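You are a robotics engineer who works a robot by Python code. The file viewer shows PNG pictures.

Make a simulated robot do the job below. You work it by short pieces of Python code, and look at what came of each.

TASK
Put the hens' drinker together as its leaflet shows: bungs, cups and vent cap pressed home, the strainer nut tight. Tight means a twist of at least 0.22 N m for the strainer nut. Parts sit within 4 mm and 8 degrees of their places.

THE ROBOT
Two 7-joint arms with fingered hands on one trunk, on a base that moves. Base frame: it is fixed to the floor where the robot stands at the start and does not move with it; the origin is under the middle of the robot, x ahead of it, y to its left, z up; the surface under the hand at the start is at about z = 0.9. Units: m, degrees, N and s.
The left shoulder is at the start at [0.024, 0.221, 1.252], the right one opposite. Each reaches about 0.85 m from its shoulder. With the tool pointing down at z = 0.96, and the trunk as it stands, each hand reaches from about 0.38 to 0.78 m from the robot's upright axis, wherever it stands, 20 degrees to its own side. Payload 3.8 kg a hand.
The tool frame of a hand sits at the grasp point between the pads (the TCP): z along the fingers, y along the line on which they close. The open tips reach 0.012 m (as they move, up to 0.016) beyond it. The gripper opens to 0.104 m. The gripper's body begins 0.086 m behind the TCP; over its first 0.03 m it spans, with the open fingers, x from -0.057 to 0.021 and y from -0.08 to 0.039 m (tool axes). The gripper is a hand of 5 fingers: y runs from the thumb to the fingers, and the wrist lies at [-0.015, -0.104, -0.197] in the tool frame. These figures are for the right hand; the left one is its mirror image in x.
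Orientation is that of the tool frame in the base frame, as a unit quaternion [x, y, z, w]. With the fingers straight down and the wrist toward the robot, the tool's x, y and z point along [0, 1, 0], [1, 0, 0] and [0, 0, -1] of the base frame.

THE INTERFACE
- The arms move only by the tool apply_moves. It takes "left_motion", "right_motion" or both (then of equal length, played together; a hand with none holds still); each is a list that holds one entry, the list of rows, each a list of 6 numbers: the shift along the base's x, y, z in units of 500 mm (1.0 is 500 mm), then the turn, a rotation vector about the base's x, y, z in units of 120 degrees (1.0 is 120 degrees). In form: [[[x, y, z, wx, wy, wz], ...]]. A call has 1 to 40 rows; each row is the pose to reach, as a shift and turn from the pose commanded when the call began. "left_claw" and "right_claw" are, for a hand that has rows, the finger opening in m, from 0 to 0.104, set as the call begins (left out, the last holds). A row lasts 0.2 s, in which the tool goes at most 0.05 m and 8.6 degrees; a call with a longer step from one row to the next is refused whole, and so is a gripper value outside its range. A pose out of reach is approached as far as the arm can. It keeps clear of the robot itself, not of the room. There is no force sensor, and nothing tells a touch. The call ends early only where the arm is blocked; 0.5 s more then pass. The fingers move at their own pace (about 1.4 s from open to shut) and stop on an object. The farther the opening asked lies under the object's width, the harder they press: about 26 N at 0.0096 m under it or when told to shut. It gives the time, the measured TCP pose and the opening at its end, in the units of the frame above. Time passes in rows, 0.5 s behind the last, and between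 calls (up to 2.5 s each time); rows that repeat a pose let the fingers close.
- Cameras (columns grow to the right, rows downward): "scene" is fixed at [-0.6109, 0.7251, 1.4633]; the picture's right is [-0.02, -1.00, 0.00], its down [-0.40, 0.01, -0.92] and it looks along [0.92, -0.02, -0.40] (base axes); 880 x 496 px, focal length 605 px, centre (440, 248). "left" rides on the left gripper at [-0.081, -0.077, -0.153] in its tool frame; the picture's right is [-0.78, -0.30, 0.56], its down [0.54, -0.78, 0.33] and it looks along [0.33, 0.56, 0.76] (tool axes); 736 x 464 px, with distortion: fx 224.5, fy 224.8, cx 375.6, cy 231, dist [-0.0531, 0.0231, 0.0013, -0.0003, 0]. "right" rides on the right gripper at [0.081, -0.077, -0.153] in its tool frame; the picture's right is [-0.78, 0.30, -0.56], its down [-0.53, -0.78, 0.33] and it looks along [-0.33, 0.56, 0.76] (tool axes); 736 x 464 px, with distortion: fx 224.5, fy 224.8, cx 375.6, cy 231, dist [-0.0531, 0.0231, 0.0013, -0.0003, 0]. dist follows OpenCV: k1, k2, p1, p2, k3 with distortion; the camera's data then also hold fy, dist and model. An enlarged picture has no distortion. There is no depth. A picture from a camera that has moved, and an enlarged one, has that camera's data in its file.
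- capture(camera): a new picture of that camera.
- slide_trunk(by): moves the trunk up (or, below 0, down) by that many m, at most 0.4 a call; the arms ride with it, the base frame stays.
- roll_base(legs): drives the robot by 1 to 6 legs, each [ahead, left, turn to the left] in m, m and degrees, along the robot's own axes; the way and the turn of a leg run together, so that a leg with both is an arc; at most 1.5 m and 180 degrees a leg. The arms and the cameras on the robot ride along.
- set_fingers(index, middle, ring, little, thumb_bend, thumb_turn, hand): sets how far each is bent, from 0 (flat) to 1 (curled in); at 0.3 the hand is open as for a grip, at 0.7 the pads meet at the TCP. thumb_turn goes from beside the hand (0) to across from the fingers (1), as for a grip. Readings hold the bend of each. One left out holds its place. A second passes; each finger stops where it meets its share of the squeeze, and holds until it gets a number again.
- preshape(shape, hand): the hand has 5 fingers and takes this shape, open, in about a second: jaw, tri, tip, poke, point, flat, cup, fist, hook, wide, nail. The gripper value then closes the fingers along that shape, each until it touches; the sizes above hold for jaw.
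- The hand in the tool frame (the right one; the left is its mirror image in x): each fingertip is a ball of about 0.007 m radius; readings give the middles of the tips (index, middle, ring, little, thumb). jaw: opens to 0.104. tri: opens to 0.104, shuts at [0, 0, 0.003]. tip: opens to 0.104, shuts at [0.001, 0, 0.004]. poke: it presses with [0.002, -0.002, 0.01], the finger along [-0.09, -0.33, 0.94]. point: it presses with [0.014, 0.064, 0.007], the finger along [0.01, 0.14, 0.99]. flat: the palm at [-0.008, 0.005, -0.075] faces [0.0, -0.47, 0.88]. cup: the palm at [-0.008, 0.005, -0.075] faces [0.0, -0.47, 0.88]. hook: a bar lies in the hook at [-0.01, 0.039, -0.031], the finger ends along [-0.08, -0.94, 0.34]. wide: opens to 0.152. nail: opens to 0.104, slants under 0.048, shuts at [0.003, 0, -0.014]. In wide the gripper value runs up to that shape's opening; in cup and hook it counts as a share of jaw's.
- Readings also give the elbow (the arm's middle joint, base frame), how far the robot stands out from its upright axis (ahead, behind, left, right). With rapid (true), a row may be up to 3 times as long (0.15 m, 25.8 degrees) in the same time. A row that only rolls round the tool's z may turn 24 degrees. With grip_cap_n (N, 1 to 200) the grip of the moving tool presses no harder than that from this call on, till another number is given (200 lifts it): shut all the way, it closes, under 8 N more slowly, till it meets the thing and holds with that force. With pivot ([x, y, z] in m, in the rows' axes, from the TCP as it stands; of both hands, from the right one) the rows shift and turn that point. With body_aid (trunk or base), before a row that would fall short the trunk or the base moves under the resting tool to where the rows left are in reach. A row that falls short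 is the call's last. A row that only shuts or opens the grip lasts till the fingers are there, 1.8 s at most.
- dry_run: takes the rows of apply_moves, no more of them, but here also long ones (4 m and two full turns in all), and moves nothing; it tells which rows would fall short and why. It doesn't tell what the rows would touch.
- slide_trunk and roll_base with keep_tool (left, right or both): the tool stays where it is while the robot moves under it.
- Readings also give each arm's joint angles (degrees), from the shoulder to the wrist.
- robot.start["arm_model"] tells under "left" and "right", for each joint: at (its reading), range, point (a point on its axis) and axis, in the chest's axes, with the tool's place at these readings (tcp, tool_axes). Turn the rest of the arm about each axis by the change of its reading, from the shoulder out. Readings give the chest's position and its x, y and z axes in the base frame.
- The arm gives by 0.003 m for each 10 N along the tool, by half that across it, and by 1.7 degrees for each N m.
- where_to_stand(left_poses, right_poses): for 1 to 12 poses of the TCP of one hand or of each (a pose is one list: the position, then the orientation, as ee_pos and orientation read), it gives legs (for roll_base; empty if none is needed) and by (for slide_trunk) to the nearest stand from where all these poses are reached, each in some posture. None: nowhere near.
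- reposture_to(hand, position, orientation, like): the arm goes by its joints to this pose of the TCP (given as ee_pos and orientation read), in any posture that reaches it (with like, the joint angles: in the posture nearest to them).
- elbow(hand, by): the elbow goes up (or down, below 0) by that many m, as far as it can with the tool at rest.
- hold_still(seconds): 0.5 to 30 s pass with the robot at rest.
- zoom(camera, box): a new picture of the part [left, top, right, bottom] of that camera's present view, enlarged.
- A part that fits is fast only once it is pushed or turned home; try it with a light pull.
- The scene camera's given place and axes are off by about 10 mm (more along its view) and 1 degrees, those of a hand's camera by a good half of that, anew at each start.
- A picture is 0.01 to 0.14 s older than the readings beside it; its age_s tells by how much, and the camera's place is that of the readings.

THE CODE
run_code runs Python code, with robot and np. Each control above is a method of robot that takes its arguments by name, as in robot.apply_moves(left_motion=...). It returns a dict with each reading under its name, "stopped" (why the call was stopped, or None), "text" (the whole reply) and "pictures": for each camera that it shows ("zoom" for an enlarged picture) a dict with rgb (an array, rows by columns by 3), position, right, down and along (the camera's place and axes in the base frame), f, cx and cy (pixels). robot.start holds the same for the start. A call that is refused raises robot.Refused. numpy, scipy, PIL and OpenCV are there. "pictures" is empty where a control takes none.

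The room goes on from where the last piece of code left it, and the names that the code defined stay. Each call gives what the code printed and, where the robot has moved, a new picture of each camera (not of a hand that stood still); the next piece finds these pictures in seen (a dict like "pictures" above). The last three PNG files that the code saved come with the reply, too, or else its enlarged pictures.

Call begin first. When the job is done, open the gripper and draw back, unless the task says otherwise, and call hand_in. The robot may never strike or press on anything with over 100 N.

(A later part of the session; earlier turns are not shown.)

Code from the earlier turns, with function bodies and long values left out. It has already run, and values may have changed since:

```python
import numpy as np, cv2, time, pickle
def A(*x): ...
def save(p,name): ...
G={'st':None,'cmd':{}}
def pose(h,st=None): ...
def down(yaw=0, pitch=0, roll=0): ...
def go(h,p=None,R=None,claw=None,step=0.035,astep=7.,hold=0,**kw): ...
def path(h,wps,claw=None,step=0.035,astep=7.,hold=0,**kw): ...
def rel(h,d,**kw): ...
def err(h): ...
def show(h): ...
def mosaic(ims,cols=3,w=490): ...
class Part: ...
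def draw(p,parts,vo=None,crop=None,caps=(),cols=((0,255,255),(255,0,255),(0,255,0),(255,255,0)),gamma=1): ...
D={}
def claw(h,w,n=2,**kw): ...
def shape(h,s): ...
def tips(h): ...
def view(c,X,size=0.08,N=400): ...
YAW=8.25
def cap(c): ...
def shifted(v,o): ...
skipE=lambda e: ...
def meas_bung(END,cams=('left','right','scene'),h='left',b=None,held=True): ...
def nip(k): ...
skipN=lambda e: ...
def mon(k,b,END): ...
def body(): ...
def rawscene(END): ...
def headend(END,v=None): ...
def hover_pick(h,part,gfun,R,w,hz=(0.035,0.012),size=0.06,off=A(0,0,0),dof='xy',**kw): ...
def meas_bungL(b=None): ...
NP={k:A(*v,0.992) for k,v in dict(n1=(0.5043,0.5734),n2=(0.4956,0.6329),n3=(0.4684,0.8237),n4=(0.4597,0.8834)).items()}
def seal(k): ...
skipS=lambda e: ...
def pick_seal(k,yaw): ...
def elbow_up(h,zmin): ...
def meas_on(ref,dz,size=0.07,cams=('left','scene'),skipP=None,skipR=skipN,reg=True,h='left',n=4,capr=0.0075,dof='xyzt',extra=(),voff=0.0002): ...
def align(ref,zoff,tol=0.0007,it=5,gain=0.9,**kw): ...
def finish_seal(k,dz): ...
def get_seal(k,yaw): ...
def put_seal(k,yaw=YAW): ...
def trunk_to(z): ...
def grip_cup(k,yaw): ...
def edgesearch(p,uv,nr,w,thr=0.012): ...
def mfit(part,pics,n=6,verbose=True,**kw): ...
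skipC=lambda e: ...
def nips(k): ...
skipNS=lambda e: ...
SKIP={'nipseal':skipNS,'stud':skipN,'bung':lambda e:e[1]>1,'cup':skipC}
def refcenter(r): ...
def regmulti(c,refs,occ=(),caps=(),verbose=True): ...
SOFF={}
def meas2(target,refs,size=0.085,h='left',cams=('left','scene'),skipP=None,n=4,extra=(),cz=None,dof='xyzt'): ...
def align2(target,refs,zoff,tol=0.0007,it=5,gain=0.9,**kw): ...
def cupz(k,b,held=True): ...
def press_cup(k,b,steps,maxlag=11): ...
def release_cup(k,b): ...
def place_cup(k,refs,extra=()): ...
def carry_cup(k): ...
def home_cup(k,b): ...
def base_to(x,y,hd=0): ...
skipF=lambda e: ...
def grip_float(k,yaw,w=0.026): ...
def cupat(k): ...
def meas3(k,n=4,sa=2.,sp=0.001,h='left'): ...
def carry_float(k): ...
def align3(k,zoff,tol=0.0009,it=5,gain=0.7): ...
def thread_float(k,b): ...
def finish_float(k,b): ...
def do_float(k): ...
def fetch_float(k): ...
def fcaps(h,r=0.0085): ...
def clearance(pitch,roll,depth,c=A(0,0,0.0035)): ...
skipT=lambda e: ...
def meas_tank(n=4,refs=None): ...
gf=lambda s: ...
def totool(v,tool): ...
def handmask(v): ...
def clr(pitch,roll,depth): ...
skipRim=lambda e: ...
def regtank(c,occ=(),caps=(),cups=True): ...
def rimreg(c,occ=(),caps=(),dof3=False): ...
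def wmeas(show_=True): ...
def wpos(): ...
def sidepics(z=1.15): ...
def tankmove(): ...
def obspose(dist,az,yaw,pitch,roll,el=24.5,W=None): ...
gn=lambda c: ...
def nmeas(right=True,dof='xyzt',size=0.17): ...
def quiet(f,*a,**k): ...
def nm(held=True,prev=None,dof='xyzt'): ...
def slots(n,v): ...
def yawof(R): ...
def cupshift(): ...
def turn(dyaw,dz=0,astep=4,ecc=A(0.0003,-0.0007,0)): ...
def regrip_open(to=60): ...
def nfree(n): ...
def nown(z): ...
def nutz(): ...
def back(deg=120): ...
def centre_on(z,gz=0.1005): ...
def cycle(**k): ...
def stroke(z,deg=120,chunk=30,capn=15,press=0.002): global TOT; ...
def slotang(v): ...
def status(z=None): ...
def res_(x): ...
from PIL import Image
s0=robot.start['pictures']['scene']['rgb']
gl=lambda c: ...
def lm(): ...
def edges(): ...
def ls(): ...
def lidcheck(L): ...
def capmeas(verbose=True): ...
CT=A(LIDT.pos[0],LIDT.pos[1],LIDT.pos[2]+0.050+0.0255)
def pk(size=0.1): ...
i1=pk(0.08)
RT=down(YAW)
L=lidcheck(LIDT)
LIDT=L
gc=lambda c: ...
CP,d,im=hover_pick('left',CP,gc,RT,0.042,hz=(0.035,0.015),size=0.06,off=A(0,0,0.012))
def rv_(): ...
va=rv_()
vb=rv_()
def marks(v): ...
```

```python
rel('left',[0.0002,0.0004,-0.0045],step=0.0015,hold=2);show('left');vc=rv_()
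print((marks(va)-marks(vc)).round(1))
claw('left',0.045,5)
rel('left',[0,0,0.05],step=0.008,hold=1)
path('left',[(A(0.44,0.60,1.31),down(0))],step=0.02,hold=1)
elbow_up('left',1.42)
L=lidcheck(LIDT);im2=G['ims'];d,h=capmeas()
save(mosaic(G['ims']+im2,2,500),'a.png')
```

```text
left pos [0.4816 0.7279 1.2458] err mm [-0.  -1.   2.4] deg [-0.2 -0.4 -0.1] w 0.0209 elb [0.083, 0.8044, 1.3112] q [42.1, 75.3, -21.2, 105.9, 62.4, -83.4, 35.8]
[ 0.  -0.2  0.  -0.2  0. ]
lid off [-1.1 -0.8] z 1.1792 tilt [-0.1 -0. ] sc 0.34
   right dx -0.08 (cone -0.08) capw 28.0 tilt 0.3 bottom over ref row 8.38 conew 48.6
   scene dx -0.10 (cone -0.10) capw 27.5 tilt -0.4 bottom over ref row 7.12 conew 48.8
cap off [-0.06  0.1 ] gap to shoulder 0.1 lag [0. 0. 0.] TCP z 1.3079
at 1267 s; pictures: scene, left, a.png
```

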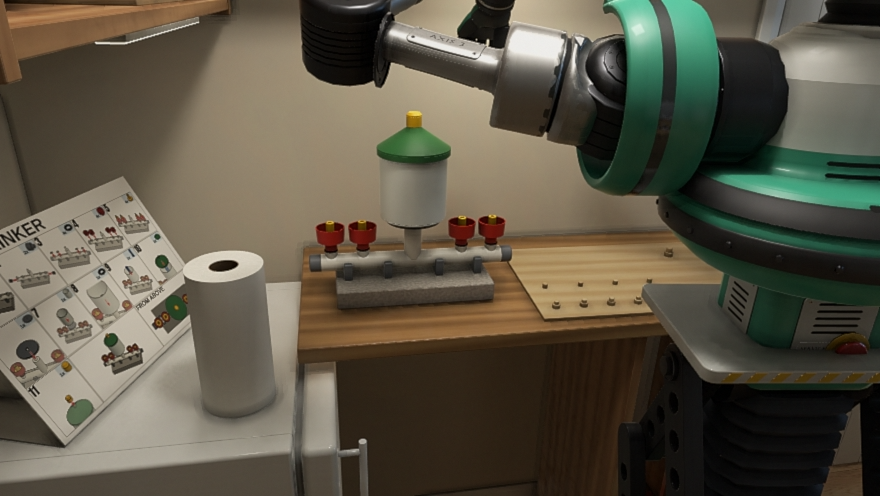

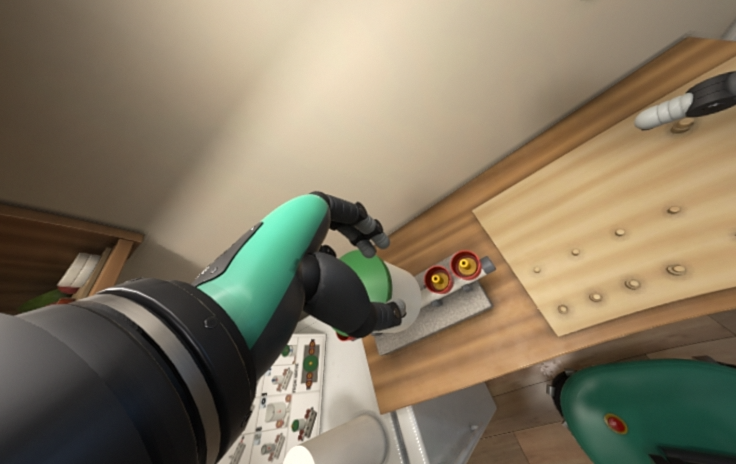

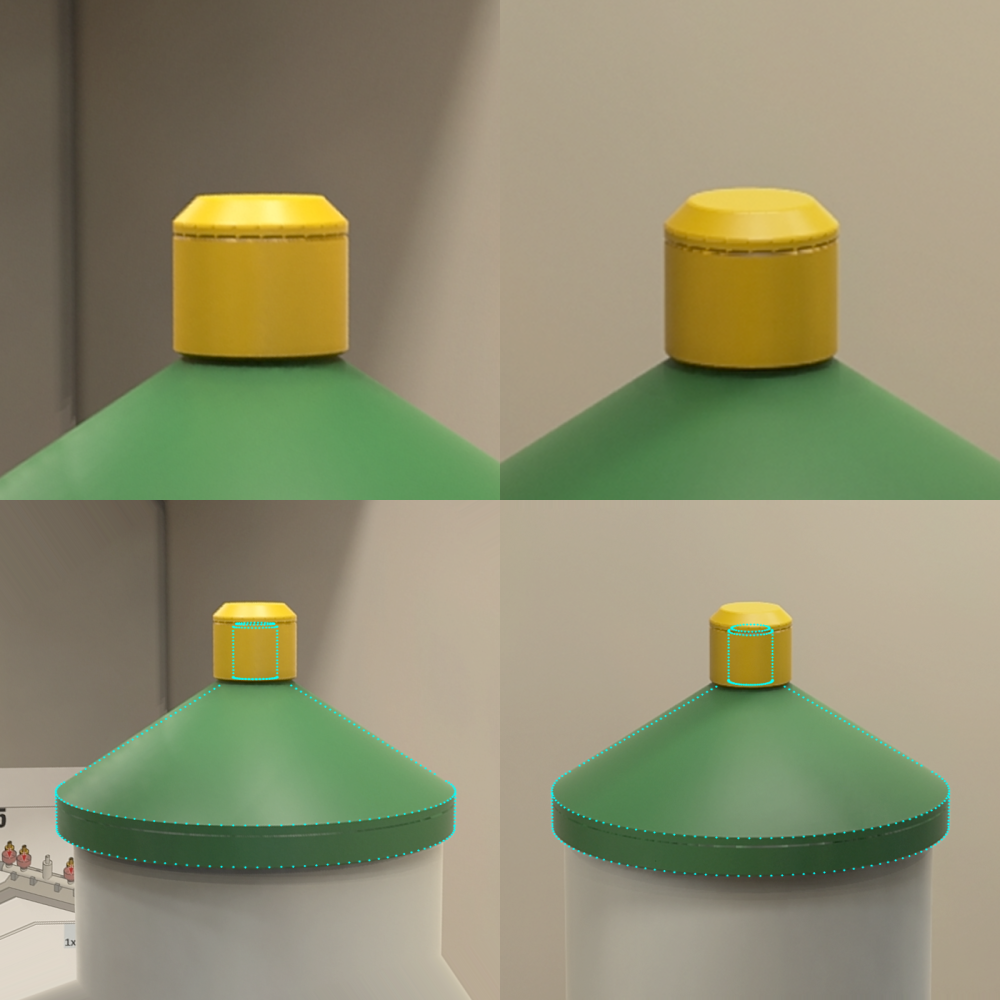

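```python
path('right',[(A(0.48,0.15,1.24),down(35,70)),(A(0.42,-0.08,1.22),down(20,70))],step=0.03,astep=6)
go('left',A(0.42,0.50,1.30),down(0),claw=0.08,step=0.02,hold=1)
robot.hold_still(seconds=2)
s1=cap('scene')['rgb']
ims=[draw(view('scene',X,sz,600),[],gamma=0.8) for X,sz in ((A(0.462,0.875,1.0),0.17),(A(0.482,0.728,1.04),0.17),(A(0.502,0.585,1.0),0.17))]
save(mosaic(ims,3,600),'a.png')
for k in NP:
    v=shifted(view('scene',cupat(k).pos+A(0,0,0.03),0.08,400),SOFF['cur'])
    c=mfit(cupat(k),[v],n=3,dof='xyzt',prior=0.002,skip=SKIP.get('cup'),verbose=False);print(k,((c.pos-cupat(k).pos)*1000).round(1),'tilt %.1f'%c.tilt())
Image.fromarray(np.vstack([s0,s1])).save('b.png')
show('left');show('right')
```

```text
n1 [ 0.6 -0.1  0. ] tilt 0.1
n2 [ 1.5 -0.1 -0.4] tilt 0.0
n3 [-0.1 -0.4 -0.3] tilt 0.1
n4 [ 0.4 -0.5 -0.6] tilt 0.1
left pos [0.4215 0.5    1.3028] err mm [1.5 0.  2.8] deg [ 0.2  0.  -0.1] w 0.0791 elb [0.1348, 0.7701, 1.4604] q [133.4, 62.6, -109.9, 125.4, 82.1, -81.3, 69.9]
right pos [ 0.4204 -0.0783  1.2227] err mm [0.4 1.7 2.7] deg [-0.1 -0.4  0.2] w 0.1037 elb [-0.1033, -0.1539, 1.2227] q [-46.7, 49.8, 37.3, 116.3, 6.7, 32.3, 47.5]
at 1274 s; pictures: scene, right, left, a.png, b.png
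```

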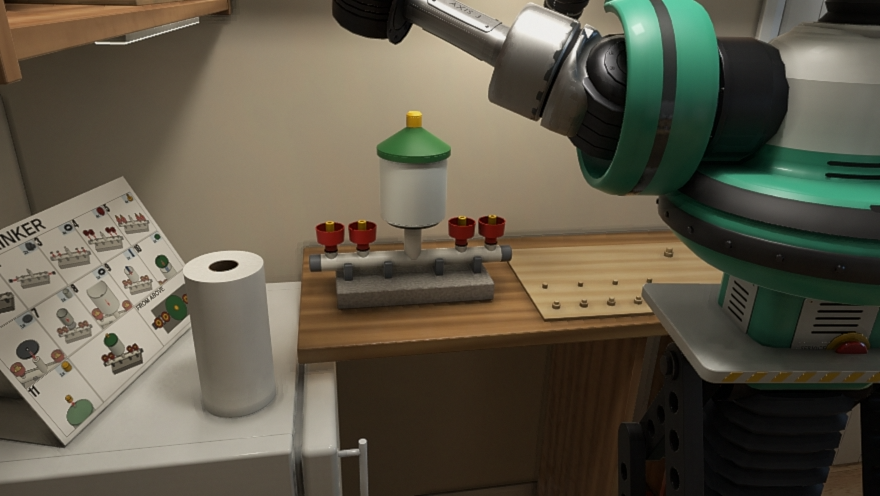

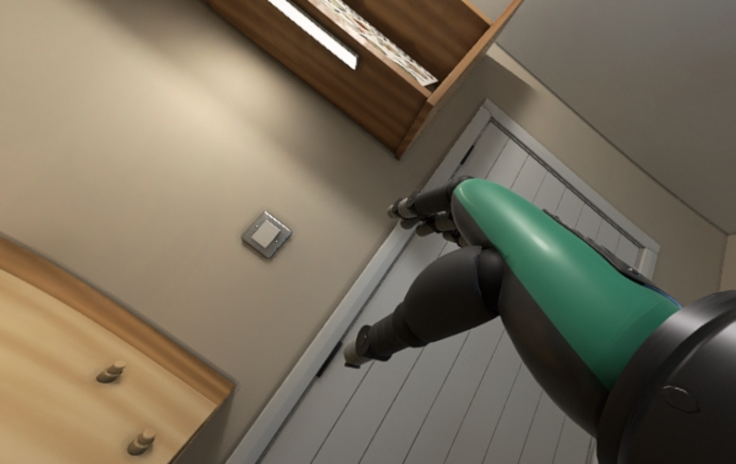

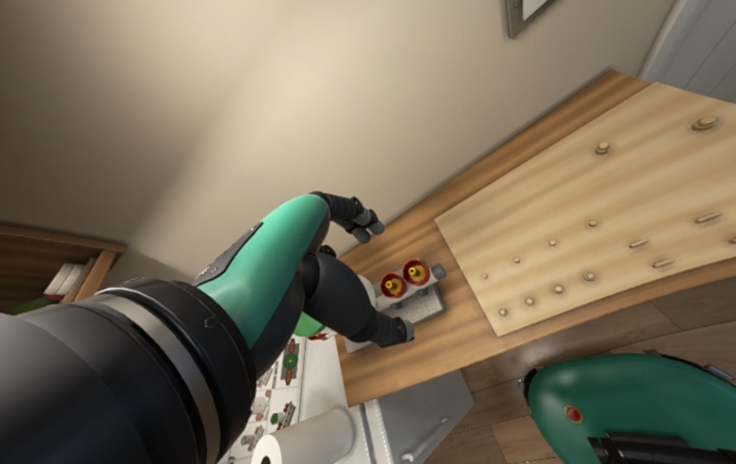

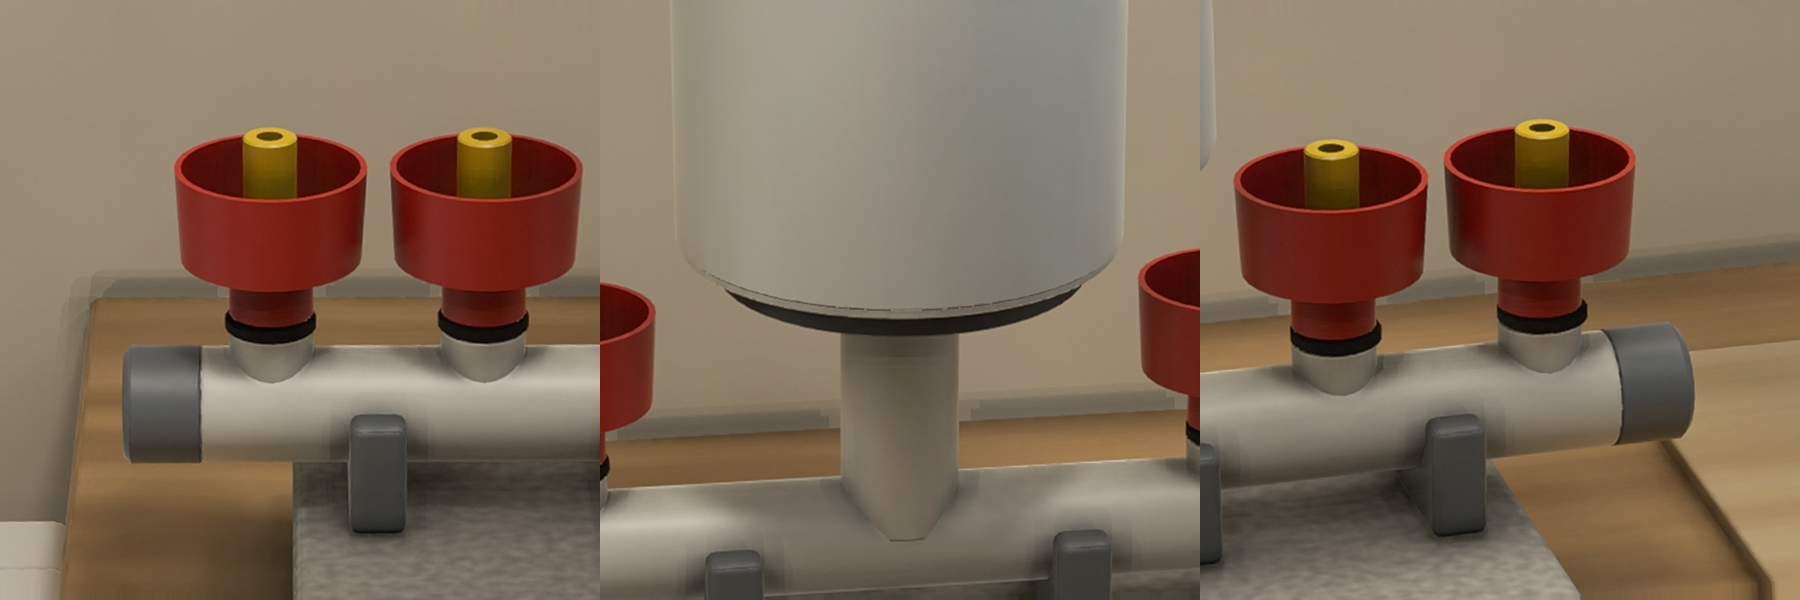

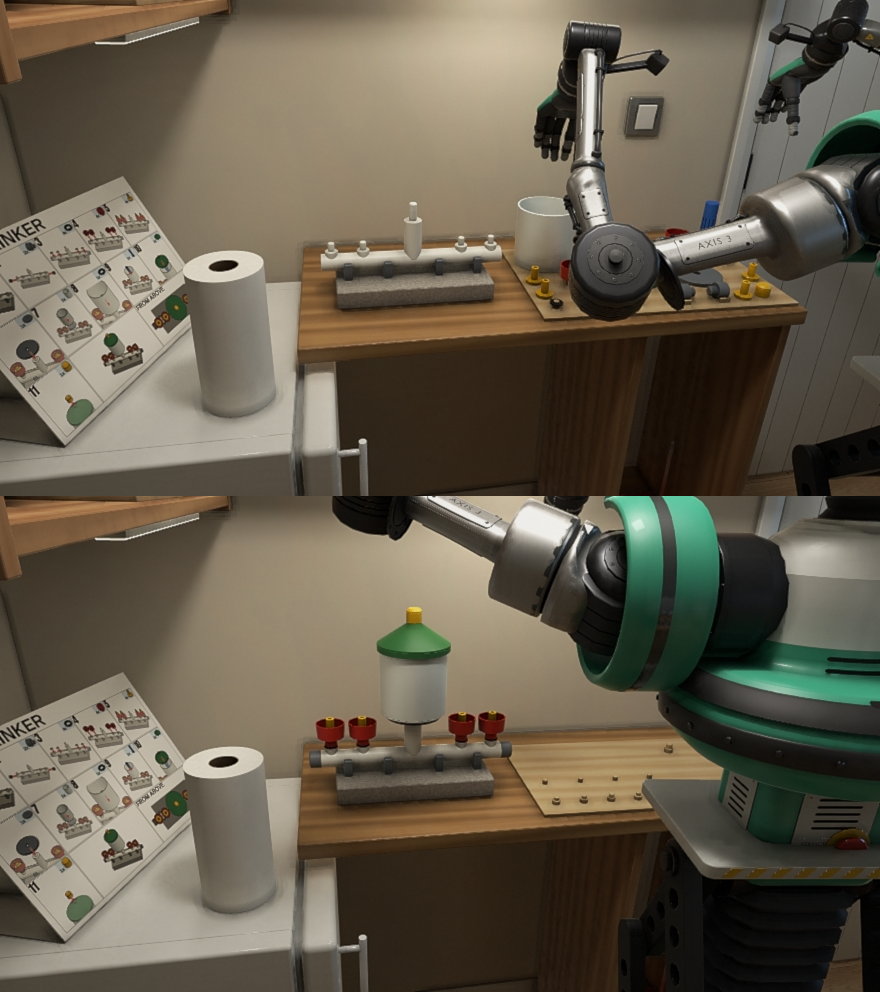

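Request:
hand_in()

```text
Handed in.
```

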